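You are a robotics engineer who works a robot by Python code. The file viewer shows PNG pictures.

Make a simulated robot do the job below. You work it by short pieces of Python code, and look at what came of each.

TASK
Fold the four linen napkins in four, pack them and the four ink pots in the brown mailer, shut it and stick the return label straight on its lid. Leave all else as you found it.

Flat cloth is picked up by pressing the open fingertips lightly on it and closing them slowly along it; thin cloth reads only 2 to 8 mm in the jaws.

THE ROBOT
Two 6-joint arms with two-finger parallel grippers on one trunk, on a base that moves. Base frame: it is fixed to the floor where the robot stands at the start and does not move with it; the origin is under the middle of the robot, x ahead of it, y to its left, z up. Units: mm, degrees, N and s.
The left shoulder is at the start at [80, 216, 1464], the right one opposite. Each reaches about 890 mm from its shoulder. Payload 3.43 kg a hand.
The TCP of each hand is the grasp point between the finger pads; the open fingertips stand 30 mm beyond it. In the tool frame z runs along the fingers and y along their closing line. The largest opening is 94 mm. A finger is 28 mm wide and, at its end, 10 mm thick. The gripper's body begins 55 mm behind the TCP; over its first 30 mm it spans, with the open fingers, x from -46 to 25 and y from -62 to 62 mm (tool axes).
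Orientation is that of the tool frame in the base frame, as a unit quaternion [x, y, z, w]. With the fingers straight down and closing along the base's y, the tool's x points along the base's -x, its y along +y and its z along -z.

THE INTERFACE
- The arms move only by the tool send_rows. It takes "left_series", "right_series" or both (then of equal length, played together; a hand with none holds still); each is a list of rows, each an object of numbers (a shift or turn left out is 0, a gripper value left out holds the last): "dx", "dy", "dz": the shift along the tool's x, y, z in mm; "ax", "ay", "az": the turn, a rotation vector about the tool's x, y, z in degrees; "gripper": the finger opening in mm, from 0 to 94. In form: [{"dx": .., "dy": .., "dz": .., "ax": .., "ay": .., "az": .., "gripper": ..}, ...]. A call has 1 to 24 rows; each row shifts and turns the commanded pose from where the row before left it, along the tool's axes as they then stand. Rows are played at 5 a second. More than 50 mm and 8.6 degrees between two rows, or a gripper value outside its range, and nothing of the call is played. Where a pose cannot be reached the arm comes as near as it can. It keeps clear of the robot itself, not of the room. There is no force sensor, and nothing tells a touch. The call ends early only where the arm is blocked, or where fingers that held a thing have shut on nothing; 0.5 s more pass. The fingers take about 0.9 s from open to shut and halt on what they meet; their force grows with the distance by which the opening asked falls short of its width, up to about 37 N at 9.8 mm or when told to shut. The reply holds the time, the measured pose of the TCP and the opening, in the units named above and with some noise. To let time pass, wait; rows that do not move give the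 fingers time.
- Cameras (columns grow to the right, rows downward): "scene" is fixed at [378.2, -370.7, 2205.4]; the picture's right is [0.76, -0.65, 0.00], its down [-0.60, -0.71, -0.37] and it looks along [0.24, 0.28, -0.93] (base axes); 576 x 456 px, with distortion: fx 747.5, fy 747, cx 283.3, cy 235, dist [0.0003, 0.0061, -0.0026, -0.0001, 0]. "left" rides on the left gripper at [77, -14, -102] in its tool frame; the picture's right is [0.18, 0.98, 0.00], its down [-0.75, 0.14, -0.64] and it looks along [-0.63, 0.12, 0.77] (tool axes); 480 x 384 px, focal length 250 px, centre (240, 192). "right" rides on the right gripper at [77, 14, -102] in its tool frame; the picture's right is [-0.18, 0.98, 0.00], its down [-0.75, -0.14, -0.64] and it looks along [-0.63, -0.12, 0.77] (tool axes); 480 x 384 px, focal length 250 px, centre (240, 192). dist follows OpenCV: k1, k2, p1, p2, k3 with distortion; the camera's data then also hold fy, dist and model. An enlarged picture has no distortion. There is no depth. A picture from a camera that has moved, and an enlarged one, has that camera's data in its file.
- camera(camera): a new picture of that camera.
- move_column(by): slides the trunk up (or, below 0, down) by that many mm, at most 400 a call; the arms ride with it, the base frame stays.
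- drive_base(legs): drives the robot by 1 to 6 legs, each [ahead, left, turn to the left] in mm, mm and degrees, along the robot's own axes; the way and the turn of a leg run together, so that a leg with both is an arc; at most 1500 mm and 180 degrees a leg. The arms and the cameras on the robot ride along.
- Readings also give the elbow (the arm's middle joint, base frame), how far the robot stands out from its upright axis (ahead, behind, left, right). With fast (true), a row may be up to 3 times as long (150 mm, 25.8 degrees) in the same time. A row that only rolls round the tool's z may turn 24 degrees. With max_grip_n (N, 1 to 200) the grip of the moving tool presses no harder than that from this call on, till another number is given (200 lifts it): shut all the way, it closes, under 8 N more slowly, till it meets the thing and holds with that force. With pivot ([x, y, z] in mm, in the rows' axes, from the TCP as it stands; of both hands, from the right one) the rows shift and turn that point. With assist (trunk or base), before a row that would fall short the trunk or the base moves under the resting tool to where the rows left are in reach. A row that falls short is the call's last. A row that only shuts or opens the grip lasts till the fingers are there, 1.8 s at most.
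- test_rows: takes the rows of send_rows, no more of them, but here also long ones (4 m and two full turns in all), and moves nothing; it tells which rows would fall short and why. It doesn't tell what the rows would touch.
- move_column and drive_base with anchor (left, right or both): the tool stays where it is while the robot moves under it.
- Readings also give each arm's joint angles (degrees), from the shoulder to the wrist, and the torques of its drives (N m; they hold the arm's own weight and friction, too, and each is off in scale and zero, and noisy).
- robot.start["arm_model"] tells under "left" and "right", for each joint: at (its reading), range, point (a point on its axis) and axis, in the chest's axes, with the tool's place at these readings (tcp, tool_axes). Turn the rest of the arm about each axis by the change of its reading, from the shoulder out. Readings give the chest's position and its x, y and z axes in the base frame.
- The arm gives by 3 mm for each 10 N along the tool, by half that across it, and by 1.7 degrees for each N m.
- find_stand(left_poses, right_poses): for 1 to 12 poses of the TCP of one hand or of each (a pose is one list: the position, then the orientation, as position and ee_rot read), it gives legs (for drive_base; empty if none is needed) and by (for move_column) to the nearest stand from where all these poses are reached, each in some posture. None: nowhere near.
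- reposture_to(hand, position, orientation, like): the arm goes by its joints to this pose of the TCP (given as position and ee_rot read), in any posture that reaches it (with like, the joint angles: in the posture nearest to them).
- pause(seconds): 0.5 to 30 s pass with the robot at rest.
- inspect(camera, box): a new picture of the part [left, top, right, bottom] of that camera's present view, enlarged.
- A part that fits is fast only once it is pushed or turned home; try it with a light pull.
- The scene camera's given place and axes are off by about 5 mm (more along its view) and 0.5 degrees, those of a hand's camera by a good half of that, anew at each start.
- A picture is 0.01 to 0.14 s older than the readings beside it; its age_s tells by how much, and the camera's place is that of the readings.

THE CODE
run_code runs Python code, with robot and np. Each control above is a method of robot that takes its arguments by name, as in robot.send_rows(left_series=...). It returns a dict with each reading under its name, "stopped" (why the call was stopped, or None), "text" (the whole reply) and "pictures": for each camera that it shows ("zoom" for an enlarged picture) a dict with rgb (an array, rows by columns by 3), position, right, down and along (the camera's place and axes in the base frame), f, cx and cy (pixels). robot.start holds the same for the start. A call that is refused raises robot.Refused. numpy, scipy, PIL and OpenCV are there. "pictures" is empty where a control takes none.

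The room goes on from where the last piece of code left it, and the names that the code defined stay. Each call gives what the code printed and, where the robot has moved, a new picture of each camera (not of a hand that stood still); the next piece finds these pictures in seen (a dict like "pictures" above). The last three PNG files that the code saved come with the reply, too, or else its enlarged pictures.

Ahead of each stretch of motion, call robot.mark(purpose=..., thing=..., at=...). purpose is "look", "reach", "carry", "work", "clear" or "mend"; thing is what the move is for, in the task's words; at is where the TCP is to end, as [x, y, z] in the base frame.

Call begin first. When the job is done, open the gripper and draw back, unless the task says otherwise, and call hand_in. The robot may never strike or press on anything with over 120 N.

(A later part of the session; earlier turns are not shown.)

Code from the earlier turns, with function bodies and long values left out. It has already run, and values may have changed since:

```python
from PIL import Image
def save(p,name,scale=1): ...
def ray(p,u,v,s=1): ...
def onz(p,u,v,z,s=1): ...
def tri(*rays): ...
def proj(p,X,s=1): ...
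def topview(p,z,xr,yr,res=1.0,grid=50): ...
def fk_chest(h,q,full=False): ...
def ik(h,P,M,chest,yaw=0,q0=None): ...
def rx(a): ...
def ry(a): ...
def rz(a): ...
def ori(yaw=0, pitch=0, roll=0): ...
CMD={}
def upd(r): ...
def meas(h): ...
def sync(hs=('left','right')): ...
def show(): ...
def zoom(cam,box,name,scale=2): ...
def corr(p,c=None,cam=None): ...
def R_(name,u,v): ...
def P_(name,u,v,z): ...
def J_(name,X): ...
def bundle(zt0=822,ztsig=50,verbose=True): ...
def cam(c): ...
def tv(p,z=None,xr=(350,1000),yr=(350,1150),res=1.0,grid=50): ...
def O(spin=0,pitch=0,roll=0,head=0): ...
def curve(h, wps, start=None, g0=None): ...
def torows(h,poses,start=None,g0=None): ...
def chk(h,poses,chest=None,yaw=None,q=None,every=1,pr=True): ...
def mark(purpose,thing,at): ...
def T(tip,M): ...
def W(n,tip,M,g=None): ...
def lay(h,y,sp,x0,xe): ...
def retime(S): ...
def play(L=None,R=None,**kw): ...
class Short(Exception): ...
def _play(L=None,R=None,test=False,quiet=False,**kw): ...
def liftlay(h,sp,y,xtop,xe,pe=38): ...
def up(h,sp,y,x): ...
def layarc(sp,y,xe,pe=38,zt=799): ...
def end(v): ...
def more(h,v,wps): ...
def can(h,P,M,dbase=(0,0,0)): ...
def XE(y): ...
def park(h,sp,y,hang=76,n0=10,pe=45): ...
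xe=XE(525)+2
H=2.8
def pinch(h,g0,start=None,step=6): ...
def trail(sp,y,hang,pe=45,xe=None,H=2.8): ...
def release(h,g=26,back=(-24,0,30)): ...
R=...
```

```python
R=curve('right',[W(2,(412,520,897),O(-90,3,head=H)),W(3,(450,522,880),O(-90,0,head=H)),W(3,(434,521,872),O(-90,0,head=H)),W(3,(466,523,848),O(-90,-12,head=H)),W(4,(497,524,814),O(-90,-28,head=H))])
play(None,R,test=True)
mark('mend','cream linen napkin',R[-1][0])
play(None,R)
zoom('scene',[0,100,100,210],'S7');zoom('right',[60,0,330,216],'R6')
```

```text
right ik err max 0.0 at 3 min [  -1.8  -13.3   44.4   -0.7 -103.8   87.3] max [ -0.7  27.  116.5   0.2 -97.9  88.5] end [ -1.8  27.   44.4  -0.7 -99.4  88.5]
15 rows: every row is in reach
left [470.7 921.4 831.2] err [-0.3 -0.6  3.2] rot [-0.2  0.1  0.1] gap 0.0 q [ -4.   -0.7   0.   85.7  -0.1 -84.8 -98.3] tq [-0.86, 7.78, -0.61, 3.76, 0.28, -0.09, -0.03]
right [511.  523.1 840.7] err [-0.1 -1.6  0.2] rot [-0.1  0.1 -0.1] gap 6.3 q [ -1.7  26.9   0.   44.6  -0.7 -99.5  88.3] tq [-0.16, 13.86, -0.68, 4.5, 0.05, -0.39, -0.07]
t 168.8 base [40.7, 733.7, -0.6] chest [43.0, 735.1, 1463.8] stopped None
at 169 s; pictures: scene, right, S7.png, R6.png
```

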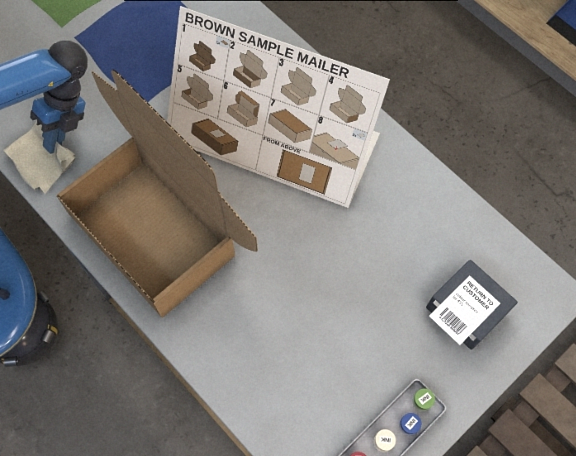

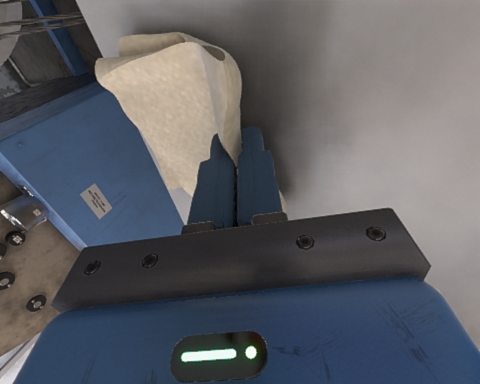

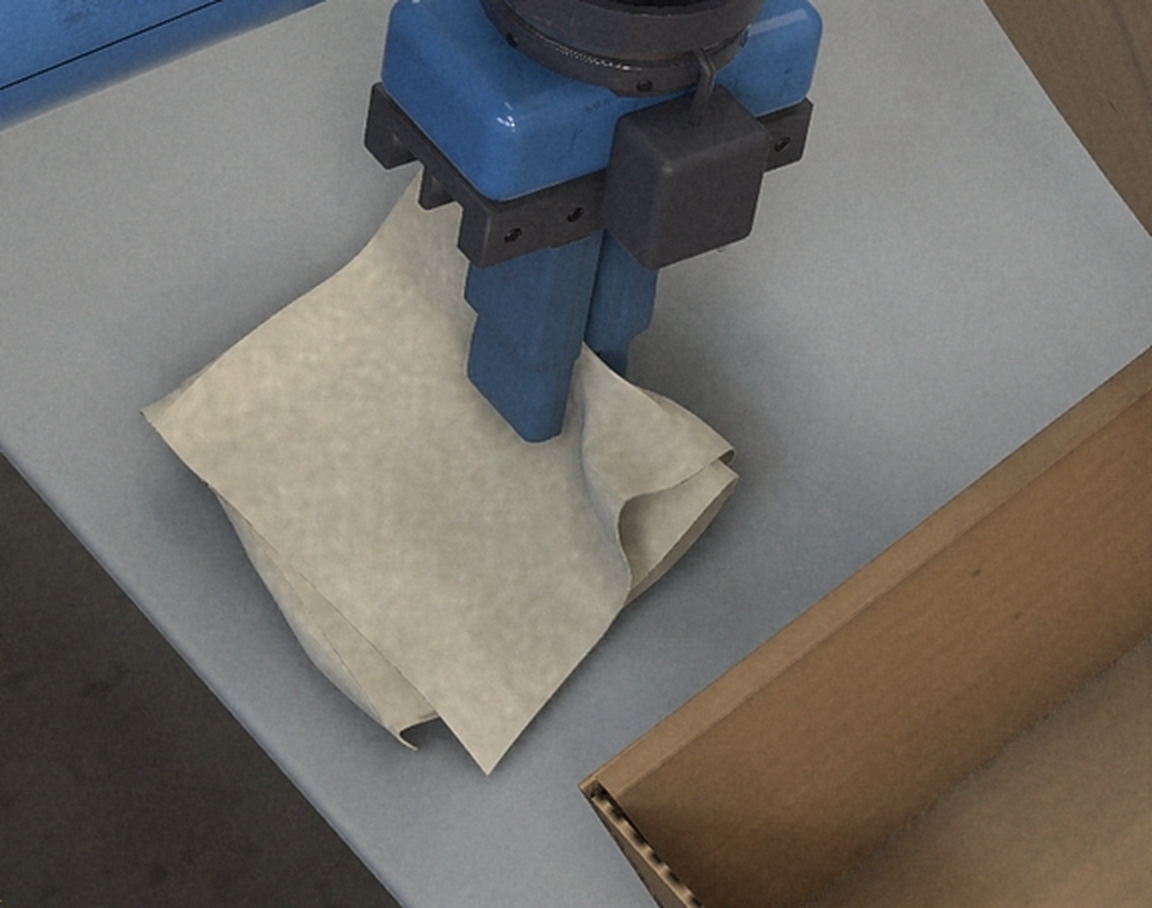

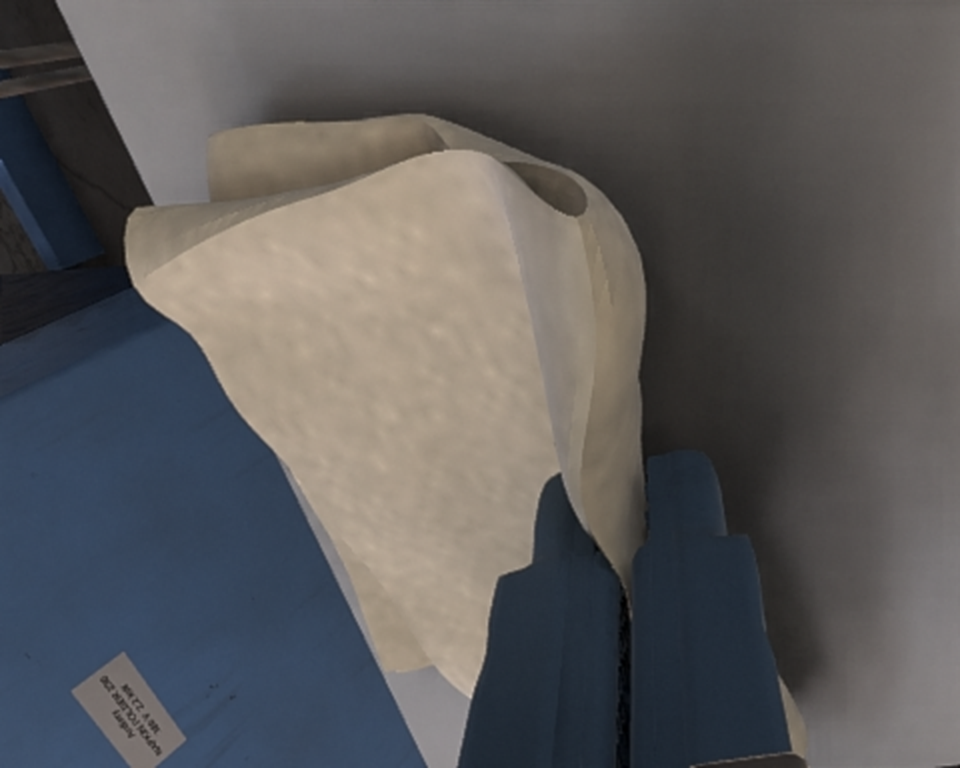

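```python
p=cam('right');save(p,'r.png',2)
for uv in [(90,75),(0,135),(185,225),(95,200),(5,155),(80,250)]:
    o,d=ray(corr(p),*uv);print(uv,o,np.round(d*1000),onz(corr(p),*uv,0),onz(corr(p),*uv,400))
zoom('right',[0,40,240,300],'R6')
```

```text
(90, 75) [567.8 603.4 926. ] [-837. -173. -519.] [-927.3  295.3    0. ] [-281.5  428.4  400. ]
(0, 135) [567.8 603.4 926. ] [-939. -246. -240.] [-3056.9  -345.7     0. ] [-1491.1    64.3   400. ]
(185, 225) [567.8 603.4 926. ] [-575. -695. -431.] [-667.9 -888.8    0. ] [-134.1 -244.2  400. ]
(95, 200) [567.8 603.4 926. ] [-805. -512. -298.] [-1930.2  -986.2     0. ] [-851.1 -299.5  400. ]
(5, 155) [567.8 603.4 926. ] [-931. -296. -214.] [-3457.9  -674.5     0. ] [-1718.9  -122.5   400. ]
(80, 250) [567.8 603.4 926. ] [-779. -606. -159.] [-3982.8 -2936.9     0. ] [-2017.  -1407.5   400. ]
at 169 s; pictures: r.png, R6.png
```

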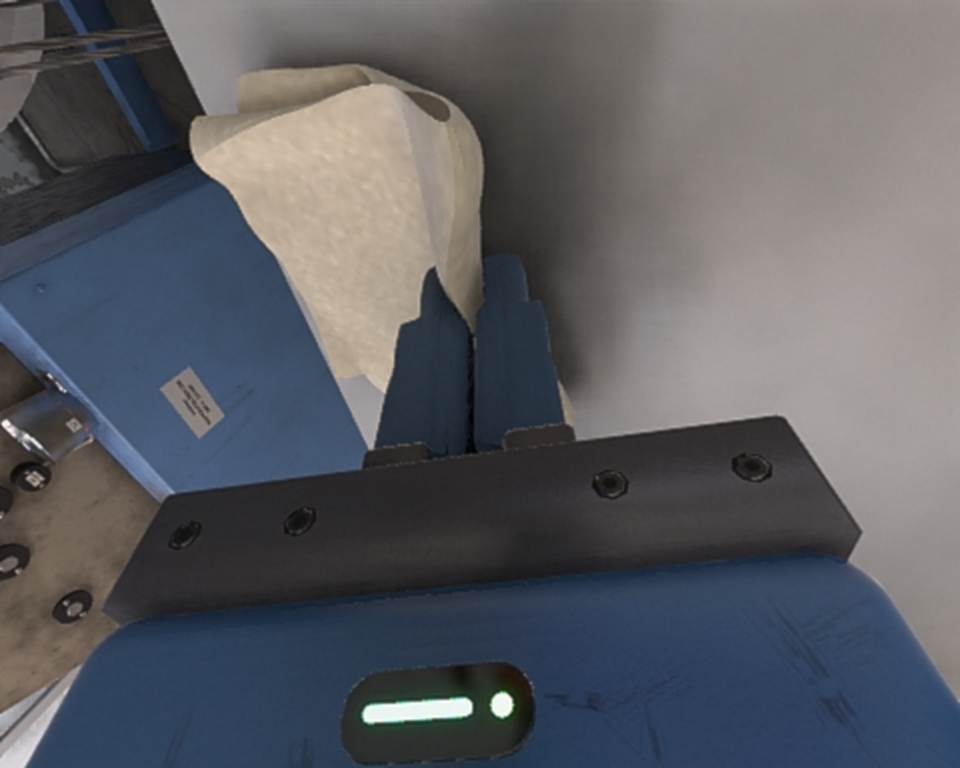

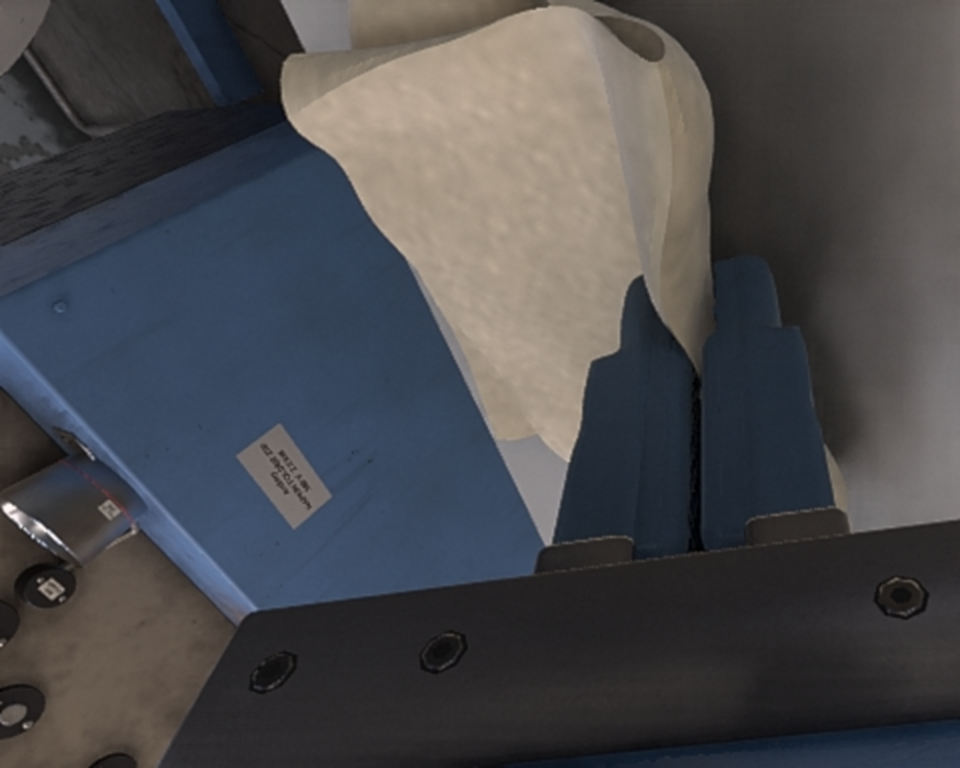

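```python
R=release('right',26,(12,0,42))
R=more('right',R,[(5,(490,600,960),O(-50,0),31),(12,(420,760,985),O(45,10),31)])
L=curve('left',[(3,(471,922,880),None,None),(8,(490,985,985),O(-165,0),34)])
play(L,R,test=True)
mark('mend','red linen napkin',R[-1][0])
play(L,R,quiet=True)
r=upd(robot.move_column(by=-64));print(r['stopped'])
for h in CMD: CMD[h]=(CMD[h][0]+[0,0,-64],CMD[h][1])
show()
zoom('scene',[0,100,100,210],'S7')
Image.fromarray(tv(cam('left'),802,xr=(320,560),yr=(820,1060),res=0.3,grid=25)).save('a.png');Image.fromarray(tv(cam('right'),802,xr=(320,560),yr=(820,1060),res=0.3,grid=25)).save('b.png')
```

```text
left ik err max 0.0 at 8 min [  -4.    -1.5   88.5   -0.  -112.2 -170.5] max [  6.1   3.4 108.7  -0.  -87.7 -98.4] end [   6.1    3.4  108.7   -0.  -112.2 -170.5]
right ik err max 0.0 at 13 min [ -43.     1.7   44.5   -6.9 -112.5   -4.7] max [ -1.8  27.  110.2  -0.1 -99.4  88.5] end [ -43.     1.9  109.9   -6.9 -104.3   -4.7]
24 rows: every row is in reach
None
left [489.1 984.9 923.3] err [-0.9 -0.1  2.3] rot [-0.3 -0.  -0.1] gap 34.0 q [   6.3    3.1    0.   109.5    0.3 -112.6 -170.5] tq [-1.16, 9.82, -0.11, 5.01, 0.06, 0.05, -0.07]
right [419.5 758.2 921.1] err [-0.5 -1.8  0.1] rot [-0.2  0.   0.1] gap 29.2 q [ -43.     1.5    0.   110.4   -6.8 -104.3   -4.8] tq [0.34, 8.3, -0.68, 5.8, -0.07, 0.35, -0.13]
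t 175.4 base [40.7, 733.8, -0.6] chest [43.9, 735.3, 1400.1] stopped None
at 175 s; pictures: scene, right, left, S7.png, a.png, b.png
```

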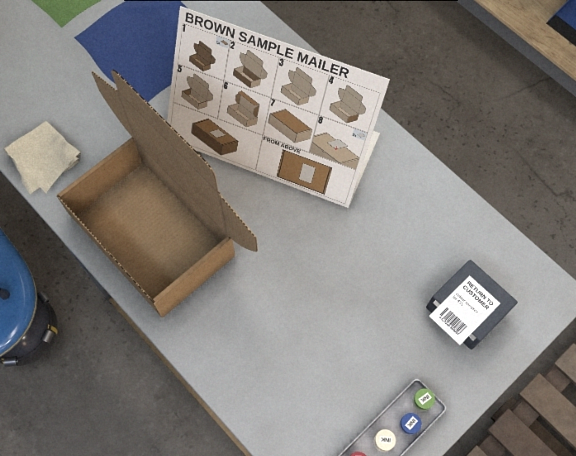

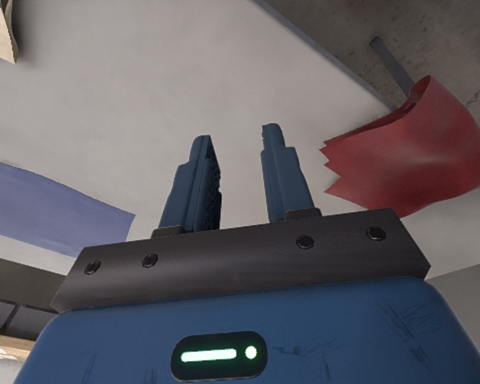

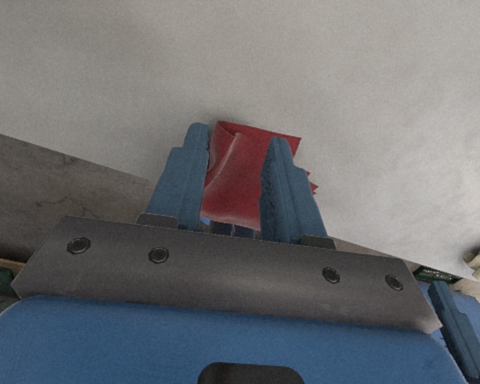

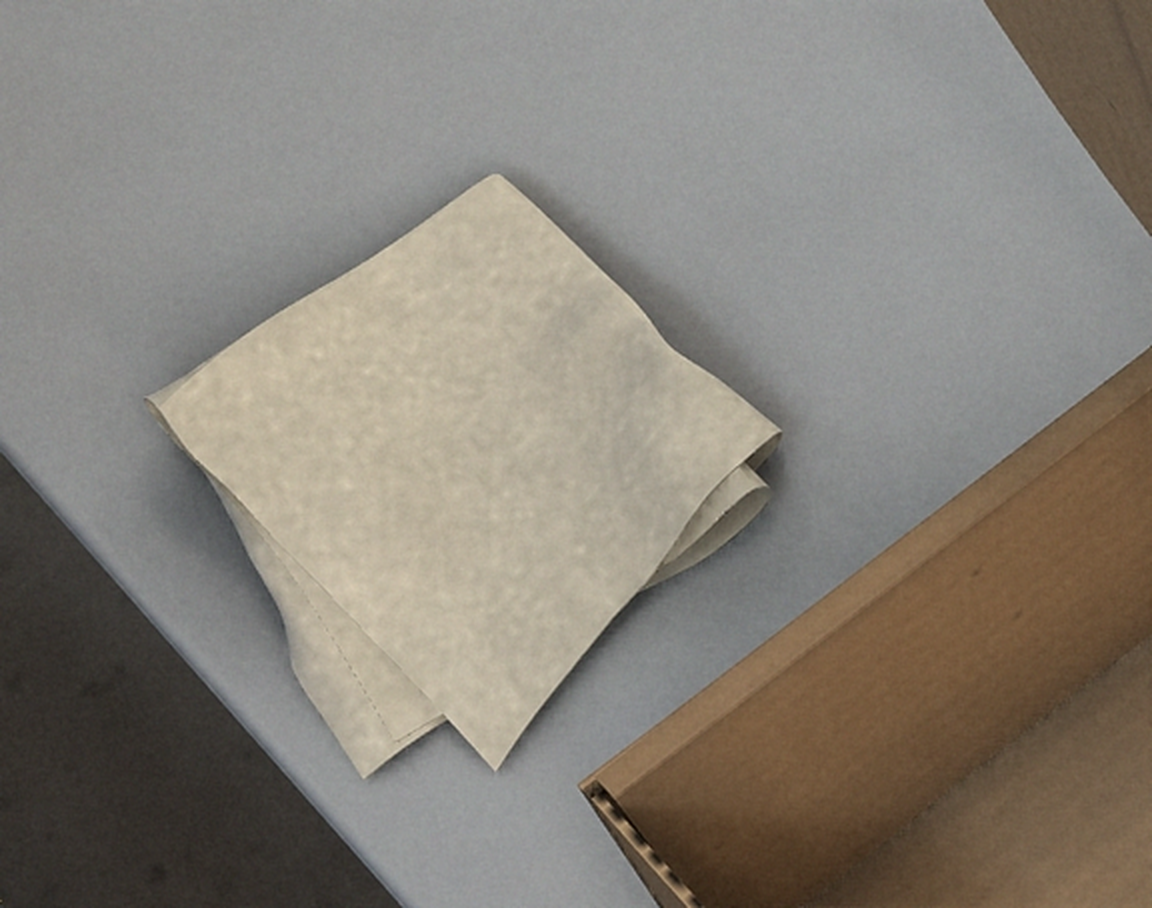

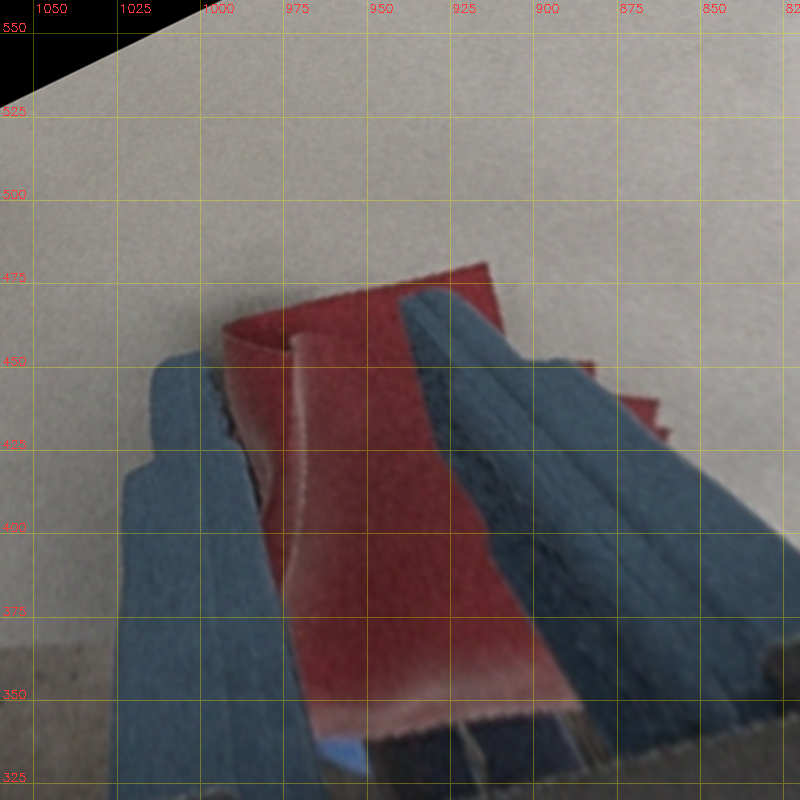

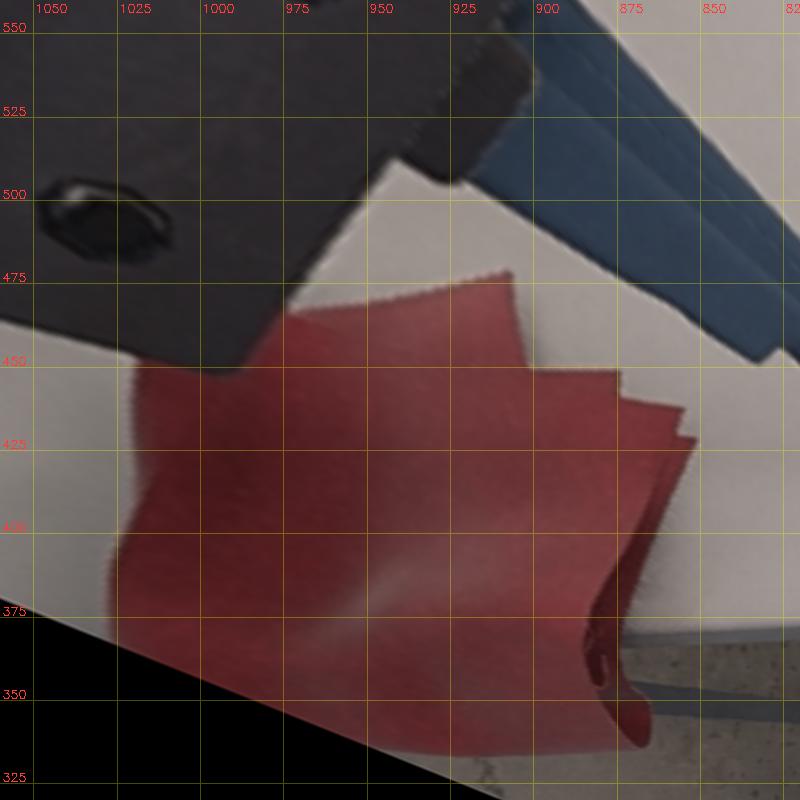

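```python
L=curve('left',[(6,(462,935,905),O(-88),30),(6,(431,882,862),O(-10),28),(3,(430.5,881,837),None,None),(2,(430.5,881,828.5),None,None)])
R=curve('right',[(6,(430,690,925),O(20,10),31)])
play(L,R,test=True)
mark('mend','red linen napkin',L[-1][0])
play(L,R,fast=True)
play(pinch('left',28,step=5))
L=curve('left',[(4,(425,890,880),O(-20),None)])
play(L)
zoom('right',[260,100,480,276],'R6');zoom('left',[100,0,400,240],'L5')
```

```text
left ik err max 0.0 at 10 min [ -12.2   -7.   103.2   -0.  -112.1 -161.5] max [  5.3   2.7 111.9  -0.  -96.2   2.8] end [-12.2  -7.  103.2  -0.  -96.2   2.8]
right ik err max 0.0 at 2 min [ -42.1   -3.4  110.8   -6.8 -104.5   -3. ] max [ -32.7    1.1  116.5   -5.5 -104.4   10.3] end [ -32.7   -3.4  116.5   -5.5 -104.5   10.3]
24 rows: every row is in reach
left [429.5 880.4 832.6] err [-1.  -0.6  4.1] rot [-0.2 -0.4  0.1] gap 27.9 q [-12.3  -7.3   0.  104.2  -0.2 -96.5   2.9] tq [-0.38, 5.71, -0.69, 4.2, 0.05, 0.12, 0.0]
right [429.3 688.1 924.7] err [-0.7 -1.9 -0.3] rot [-0.2 -0.3 -0.2] gap 29.2 q [ -32.5   -3.7    0.   116.7   -5.3 -104.1    9.9] tq [-0.44, 7.07, -0.68, 5.77, -0.13, 0.3, -0.05]
t 179.8 base [40.7, 733.7, -0.6] chest [43.0, 734.9, 1400.1] stopped None
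left [430.  880.  833.2] err [-0.5 -1.   4.9] rot [-0.  -0.3 -0.1] gap 1.5 q [-12.2  -7.3   0.  104.3   0.  -96.7   3. ] tq [-0.5, 5.02, -0.21, 3.85, -0.25, 0.07, 0.0]
right [429.4 688.  925.5] err [-0.6 -2.   0.5] rot [-0.2 -0.3 -0.2] gap 29.2 q [ -32.5   -3.7    0.   116.8   -5.3 -104.3    9.8] tq [-0.21, 6.78, -0.72, 5.98, -0.06, 0.29, -0.08]
t 182.8 base [40.7, 733.7, -0.6] chest [43.2, 734.8, 1400.1] stopped None
left [423.4 889.5 881.6] err [-1.6 -0.5  1.6] rot [-0.  -0.1 -0.1] gap 1.5 q [ -10.8   -7.9    0.   113.7    0.  -105.6   -8.4] tq [-0.72, 7.56, -0.53, 5.68, 0.06, -0.06, 0.02]
right [430.1 688.5 925.2] err [ 0.1 -1.5  0.2] rot [-0.2 -0.3 -0.2] gap 29.2 q [ -32.5   -3.6    0.   116.8   -5.3 -104.3    9.9] tq [-0.13, 6.69, -0.67, 6.03, -0.09, 0.27, -0.07]
t 184.1 base [40.7, 733.8, -0.6] chest [43.9, 735.3, 1400.0] stopped None
at 185 s; pictures: scene, right, left, R6.png, L5.png
```

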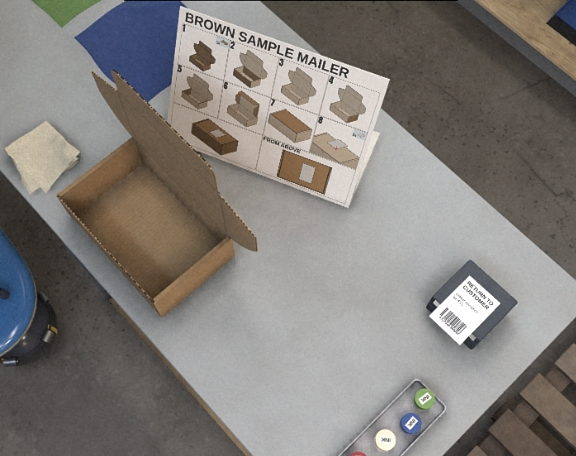

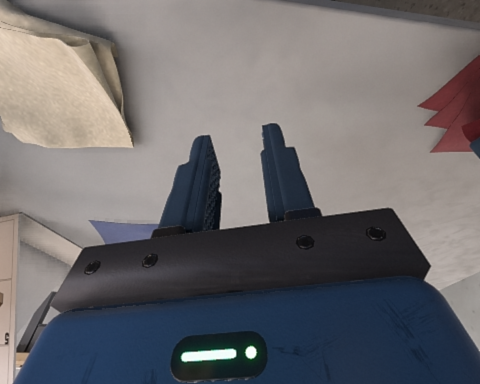

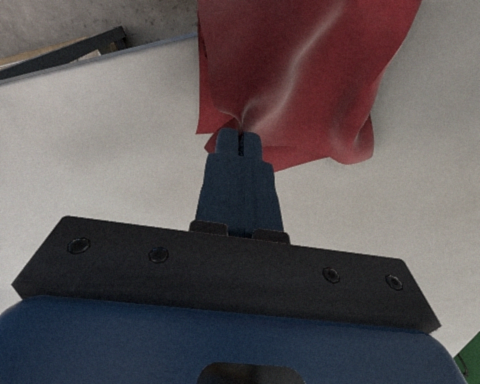

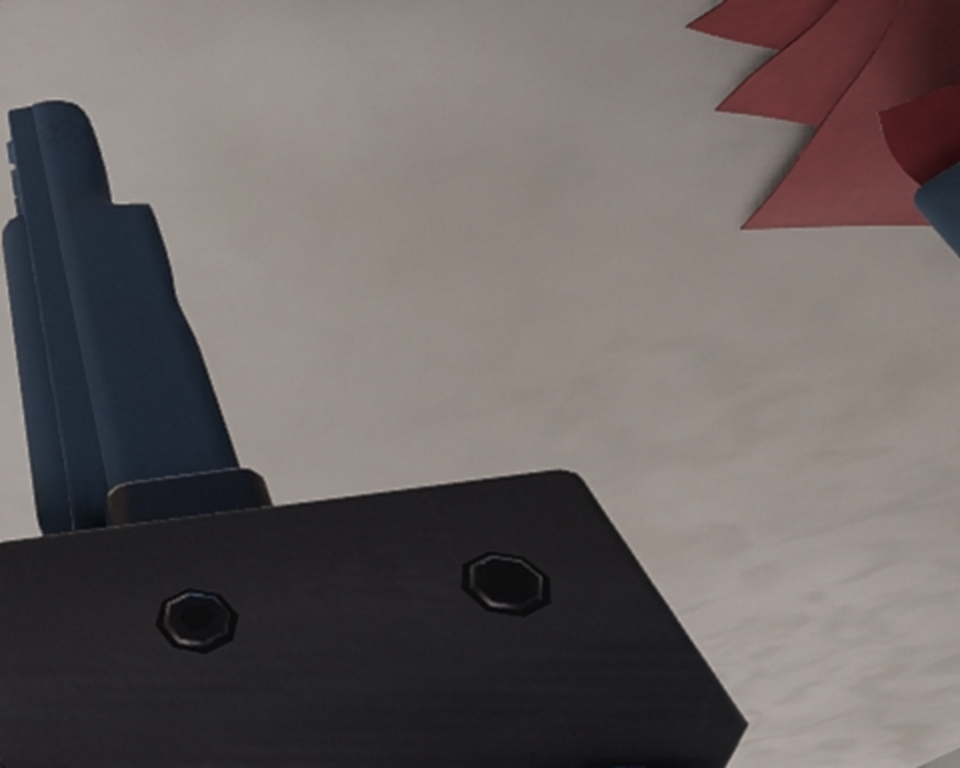

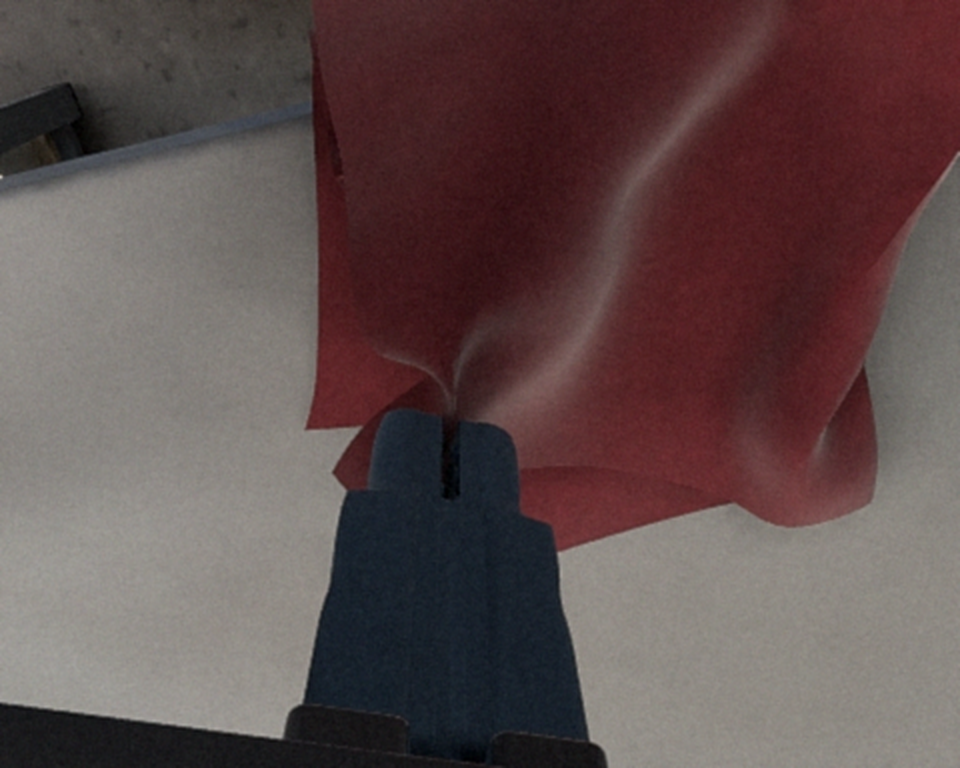

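```python
L=curve('left',[(5,(410,930,925),O(-58,4),None),(8,(425,1045,955),O(-125,6,-8),None)])
R=curve('right',[(13,(470,850,900),O(10,0),30)])
play(L,R,test=True)
mark('mend','red linen napkin',L[-1][0])
play(L,R)
zoom('right',[160,20,480,276],'R6');zoom('left',[60,0,420,288],'L5')
Image.fromarray(tv(cam('right'),800,xr=(340,560),yr=(820,1060),res=0.3,grid=25)).save('b.png')
```

```text
left ik err max 3.6 at 12 min [ -10.1  -11.7  115.9   -0.7 -115.  -144.4] max [  24.5   -5.2  127.8   10.8 -106.7  -17.1] end [  24.5   -5.2  123.7   10.8 -115.  -144.4]
right ik err max 0.0 at 12 min [ -44.1   -1.7   81.5   -5.3 -105.6   12.4] max [ -34.    20.7  114.4    0.  -102.2   33.5] end [ -44.1   20.7   81.5    0.  -102.2   33.5]
13 rows: left hand would fall short: row 13 (row 13: joint 5 at its end (1 is at the shoulder); short by 7.0 mm and 3.0 degrees; the last pose is in reach with the trunk moved by 50.0 mm; with assist the robot looks for a place from which the rows are in reach)
Traceback (most recent call last):
  File "code59", line 6, in <module>
    play(L,R)
    ~~~~^^^^^
  File "code22", line 19, in play
    return _play(S.get('left'),S.get('right'),**kw)
  File "code24", line 15, in _play
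    if 'every row is in reach' not in t: raise Short('not sent (rows %d-%d): '%(a,b)+t)
                                         ^^^^^^^^^^^^^^^^^^^^^^^^^^^^^^^^^^^^^^^^^^^^^^
Short: not sent (rows 0-13): left hand would fall short: row 13 (row 13: joint 5 at its end (1 is at the shoulder); short by 7.0 mm and 3.0 degrees; the last pose is in reach with the trunk moved by 50.0 mm; with assist the robot looks for a place from which the rows are in reach)
at 185 s; pictures: scene
```

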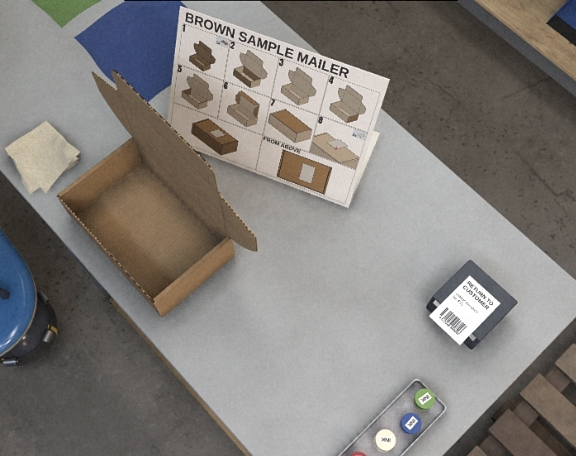

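```python
L=curve('left',[(5,(410,930,925),O(-58,6),None),(8,(430,1045,950),O(-125,14,-8),None)])
R=curve('right',[(13,(470,850,900),O(10,0),30)])
mark('mend','red linen napkin',L[-1][0])
play(L,R)
zoom('right',[160,20,480,276],'R6');zoom('left',[60,0,420,288],'L5')
Image.fromarray(tv(cam('right'),800,xr=(340,560),yr=(820,1060),res=0.3,grid=25)).save('b.png')
```

```text
left [ 428.9 1044.6  951.1] err [-1.1 -0.4  1.1] rot [-0.2  0.3 -0. ] gap 1.4 q [  26.6   -8.9    0.   126.    13.9 -107.1 -146.6] tq [-1.27, 6.3, -0.26, 5.36, 0.34, 0.13, -0.05]
right [469.7 847.9 900.2] err [-0.3 -2.1  0.2] rot [-0.   0.1  0. ] gap 29.2 q [ -44.    20.4    0.    82.1    0.1 -102.5   33.3] tq [0.03, 13.6, -0.69, 6.24, 0.04, 0.09, -0.09]
t 189.2 base [40.7, 733.7, -0.6] chest [44.3, 735.7, 1400.1] stopped None
at 189 s; pictures: scene, right, left, R6.png, L5.png, b.png
```

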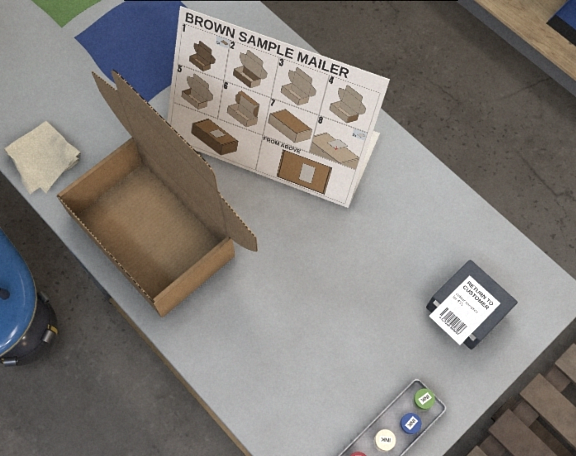

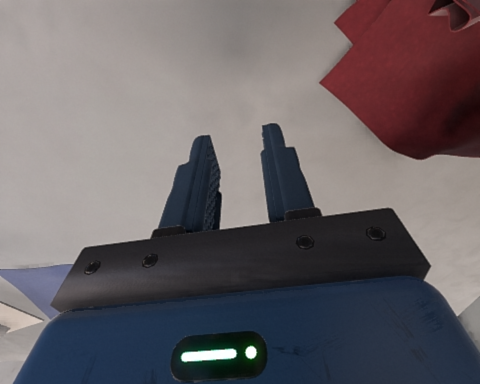

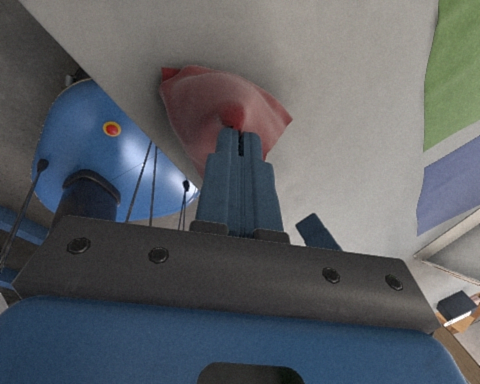

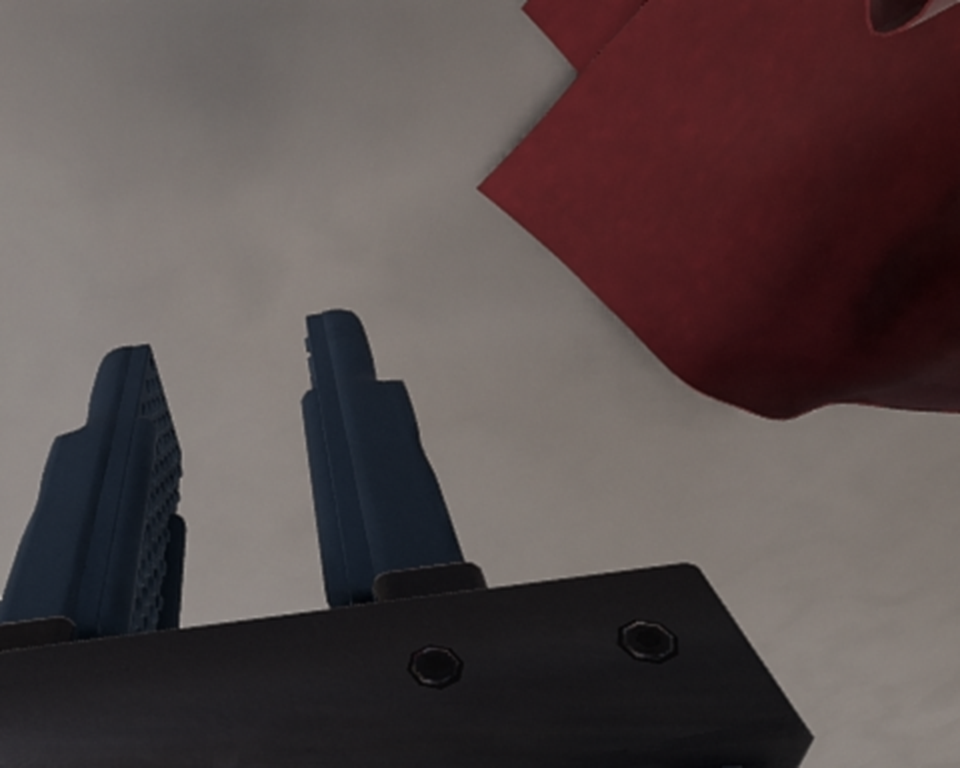

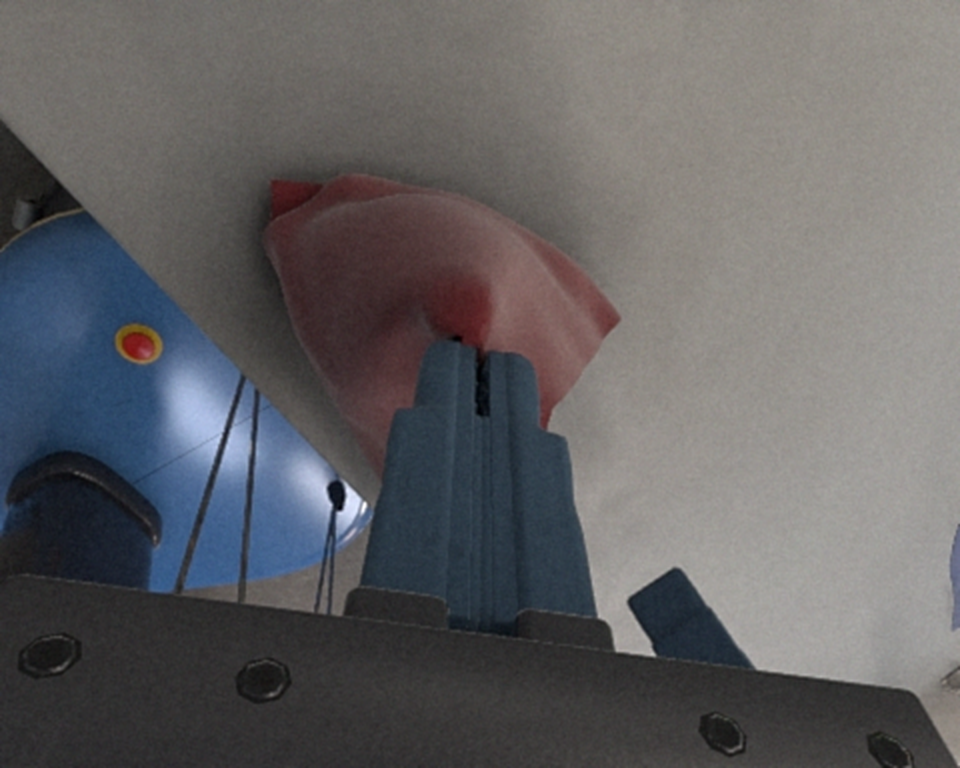

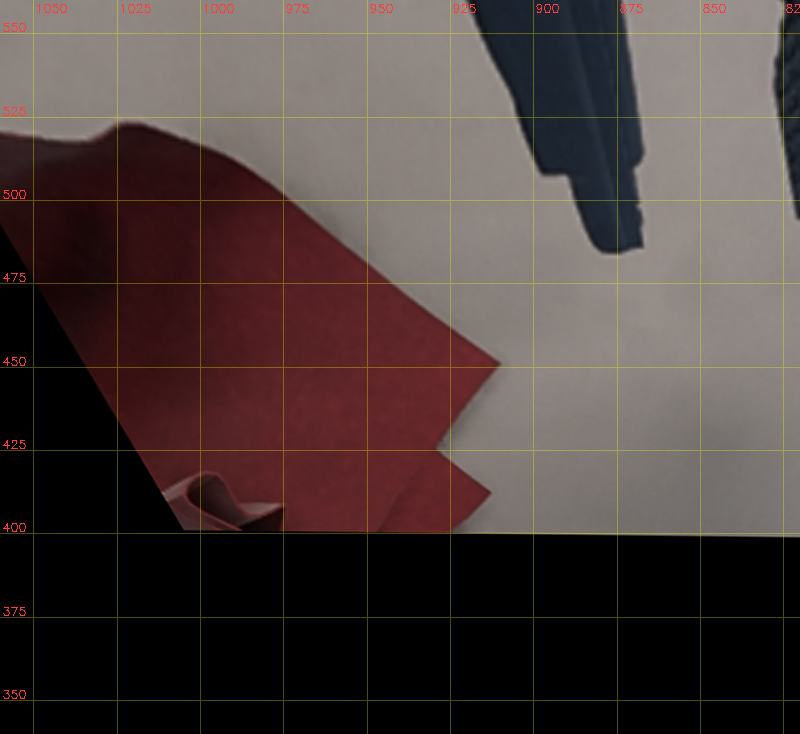

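```python
R=curve('right',[(6,(453,934,858),O(-38,0),28),(3,(453,935,836),None,None),(2,(453,935,827.5),None,None)])
L=curve('left',[(6,(428,1058,950),O(-135,14,-12),None)])
mark('mend','red linen napkin',R[-1][0])
play(L,R)
play(None,pinch('right',28,step=5))
```

```text
left [ 426.5 1057.3  951.6] err [-1.5 -0.7  1.6] rot [-0.   0.2  0. ] gap 1.4 q [  31.5   -7.     0.   123.8   18.6 -109.8 -159.9] tq [-0.72, 7.02, -0.18, 5.74, 0.46, 0.05, -0.01]
right [453.  933.6 831.3] err [ 0.  -1.4  3.8] rot [-0.2 -0.2 -0.2] gap 28.2 q [-52.1  31.3   0.   52.1  -0.2 -83.2  89.2] tq [-0.27, 12.82, -0.75, 3.43, 0.07, 0.25, -0.06]
t 192.1 base [40.7, 733.7, -0.6] chest [43.3, 735.1, 1400.1] stopped None
left [ 426.4 1057.2  951.9] err [-1.6 -0.8  1.9] rot [-0.   0.2  0. ] gap 1.4 q [  31.5   -7.     0.   123.8   18.6 -109.8 -159.9] tq [-0.64, 7.54, -0.41, 5.84, 0.46, 0.12, 0.0]
right [452.8 933.7 831.4] err [-0.2 -1.3  4. ] rot [-0.3 -0.  -0.2] gap 1.9 q [-52.1  31.2   0.   52.3   0.  -83.2  89.2] tq [-0.29, 13.13, -0.7, 3.8, 0.06, 0.28, -0.06]
t 199.1 base [40.7, 733.7, -0.6] chest [43.2, 734.9, 1400.1] stopped None
at 199 s; pictures: scene, right, left
```

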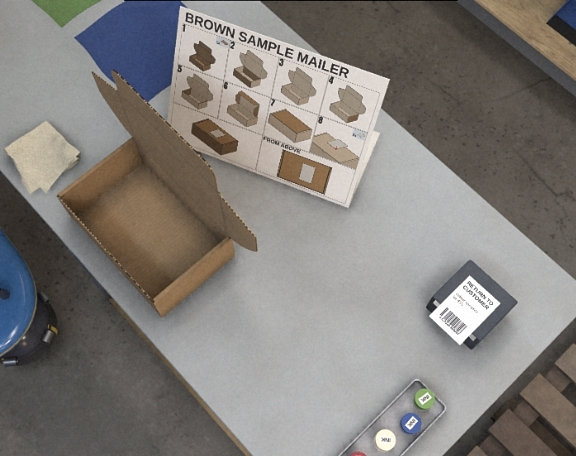

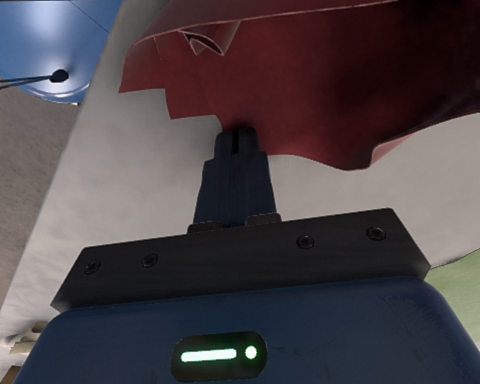

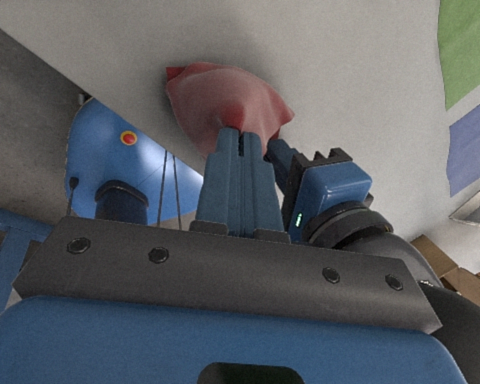

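```python
R=curve('right',[W(4,(455,900,880),O(-25,10)),W(7,(510,790,1020),O(-5,30)),W(6,(650,742,1058),O(0,30)),(2,None,None,None)])
L=curve('left',[W(4,(445,1050,935),O(-138,18,-8)),W(7,(510,962,1025),O(-150,30,0)),W(6,(645,918,1058),O(-165,30)),(2,None,None,None)])
play(L,R,test=True)
mark('mend','red linen napkin',(632,830,1084))
play(L,R)
zoom('scene',[0,0,130,130],'S7')
```

```text
left ik err max 0.0 at 10 min [  -3.9   -9.   115.6   -2.3 -108.4 -161.6] max [  30.9   18.3  137.7   17.9 -103.6 -151.9] end [  -3.9   18.3  115.6   -2.3 -104.  -161.6]
right ik err max 0.0 at 11 min [ -53.    12.2   60.   -21.5 -106.9   22.4] max [-29.1  28.4 116.4  -2.1 -87.   86.8] end [ -29.1   26.8  101.5  -14.1 -101.1   22.4]
19 rows: every row is in reach
left [ 628.8  917.  1086. ] err [-1.2 -1.   2. ] rot [-0.1  0.3  0. ] gap 1.4 q [  -4.    18.1    0.   116.4   -2.4 -104.1 -161.5] tq [-0.46, 14.63, -0.49, 5.56, 0.05, 0.66, -0.07]
right [ 634.9  739.4 1084.8] err [-0.1 -2.6  0.8] rot [-0.2 -0.1  0.1] gap 0.0 q [ -28.9   26.6    0.   102.1  -13.8 -101.2   22.1] tq [-0.58, 14.67, -0.71, 5.87, -0.31, 0.76, -0.02]
t 203.1 base [40.7, 733.7, -0.6] chest [43.7, 735.3, 1400.1] stopped None
at 204 s; pictures: scene, right, left, S7.png
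```

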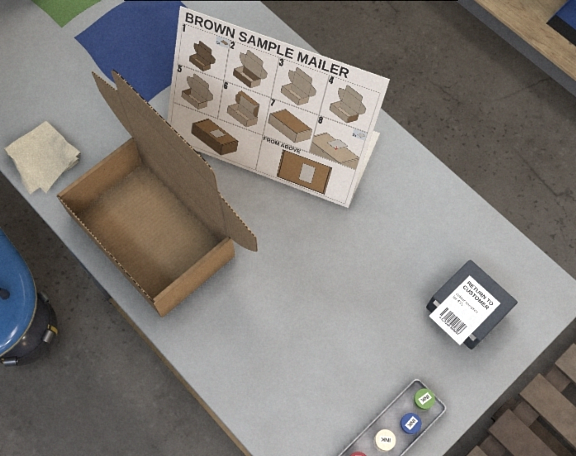

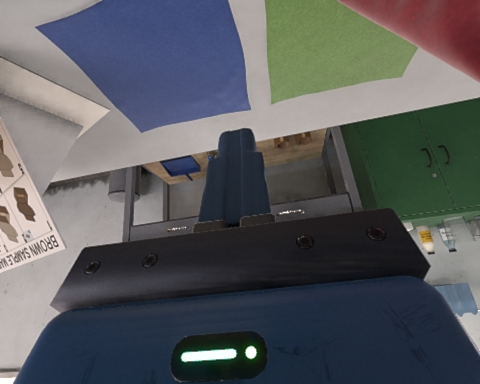

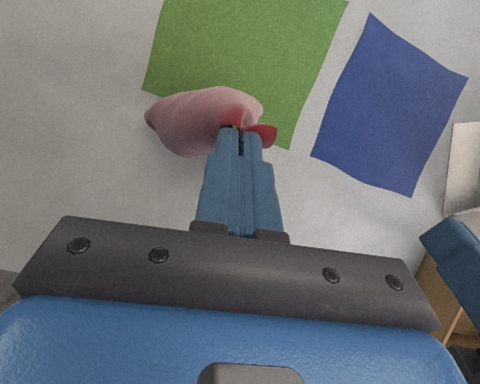

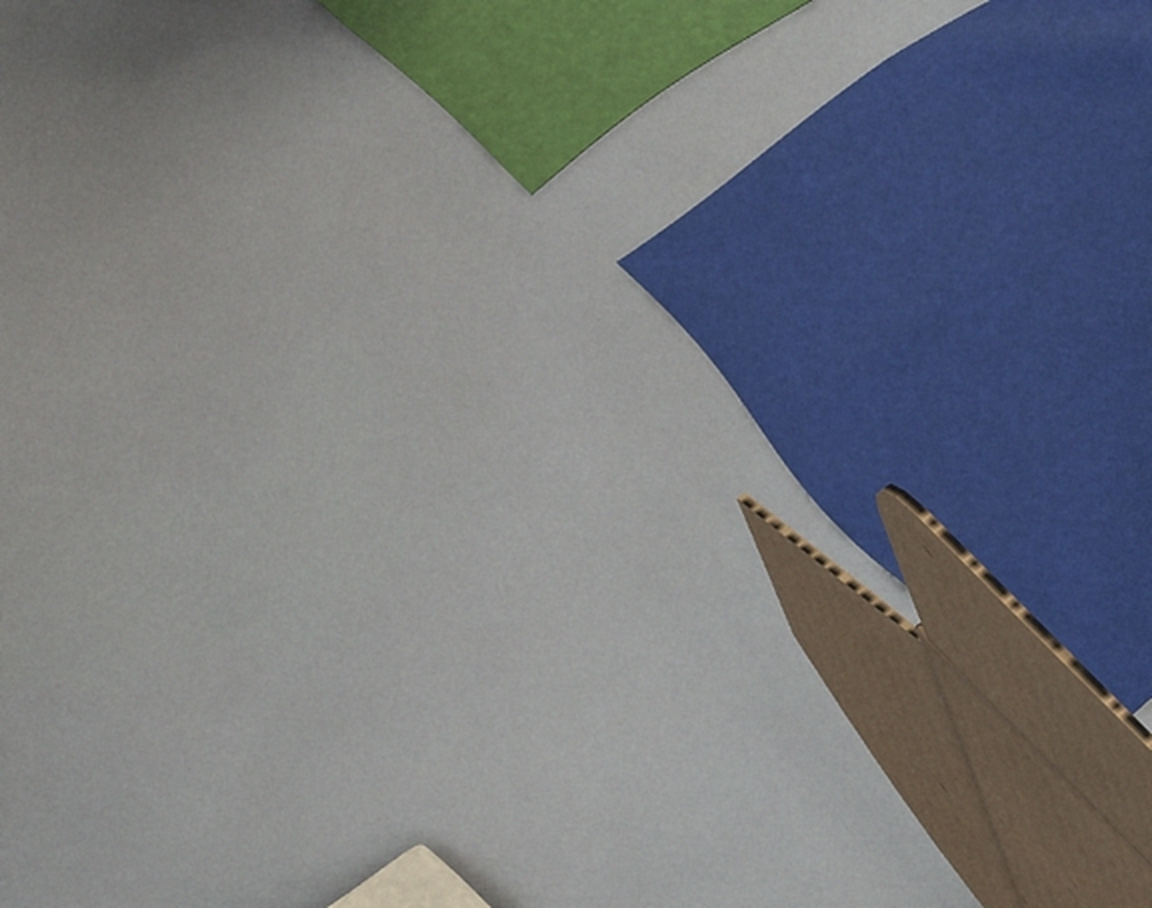

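```python
R=curve('right',[(12,(560,760,935),O(75,0,12),50)])
L=curve('left',[W(12,(565,930,1052),O(-160,30))])
play(L,R,test=True)
mark('mend','red linen napkin',R[-1][0])
play(L,R)
zoom('right',[60,0,420,288],'R6');zoom('left',[90,30,390,270],'L5')
```

```text
left ik err max 0.0 at 7 min [  -3.9    7.1  117.    -2.3 -107.8 -161.2] max [  -3.    17.3  130.7   -1.9 -104.4 -157.5] end [  -3.     7.1  130.7   -1.9 -107.8 -157.5]
right ik err max 0.0 at 4 min [ -28.4   20.7   85.7  -10.8 -102.   -47.8] max [-24.6  25.3 102.   11.2 -99.6  16.8] end [ -24.9   21.5   85.7   11.2 -102.   -47.8]
12 rows: every row is in reach
left [ 548.4  929.9 1079.9] err [-1.6 -0.1  1.9] rot [-0.1  0.1  0.1] gap 1.4 q [  -2.9    7.     0.   131.3   -2.  -108.2 -157.5] tq [-0.69, 10.71, -0.08, 4.77, 0.1, 0.52, -0.13]
right [560.2 757.7 935.7] err [ 0.2 -2.3  0.7] rot [-0.2 -0.2 -0.1] gap 50.0 q [ -24.7   21.5    0.    86.    11.4 -102.3  -48.2] tq [-0.41, 14.29, -0.69, 6.27, 0.13, 0.12, -0.02]
t 207.8 base [40.7, 733.7, -0.6] chest [44.0, 735.3, 1400.1] stopped None
at 209 s; pictures: scene, right, left, R6.png, L5.png
```

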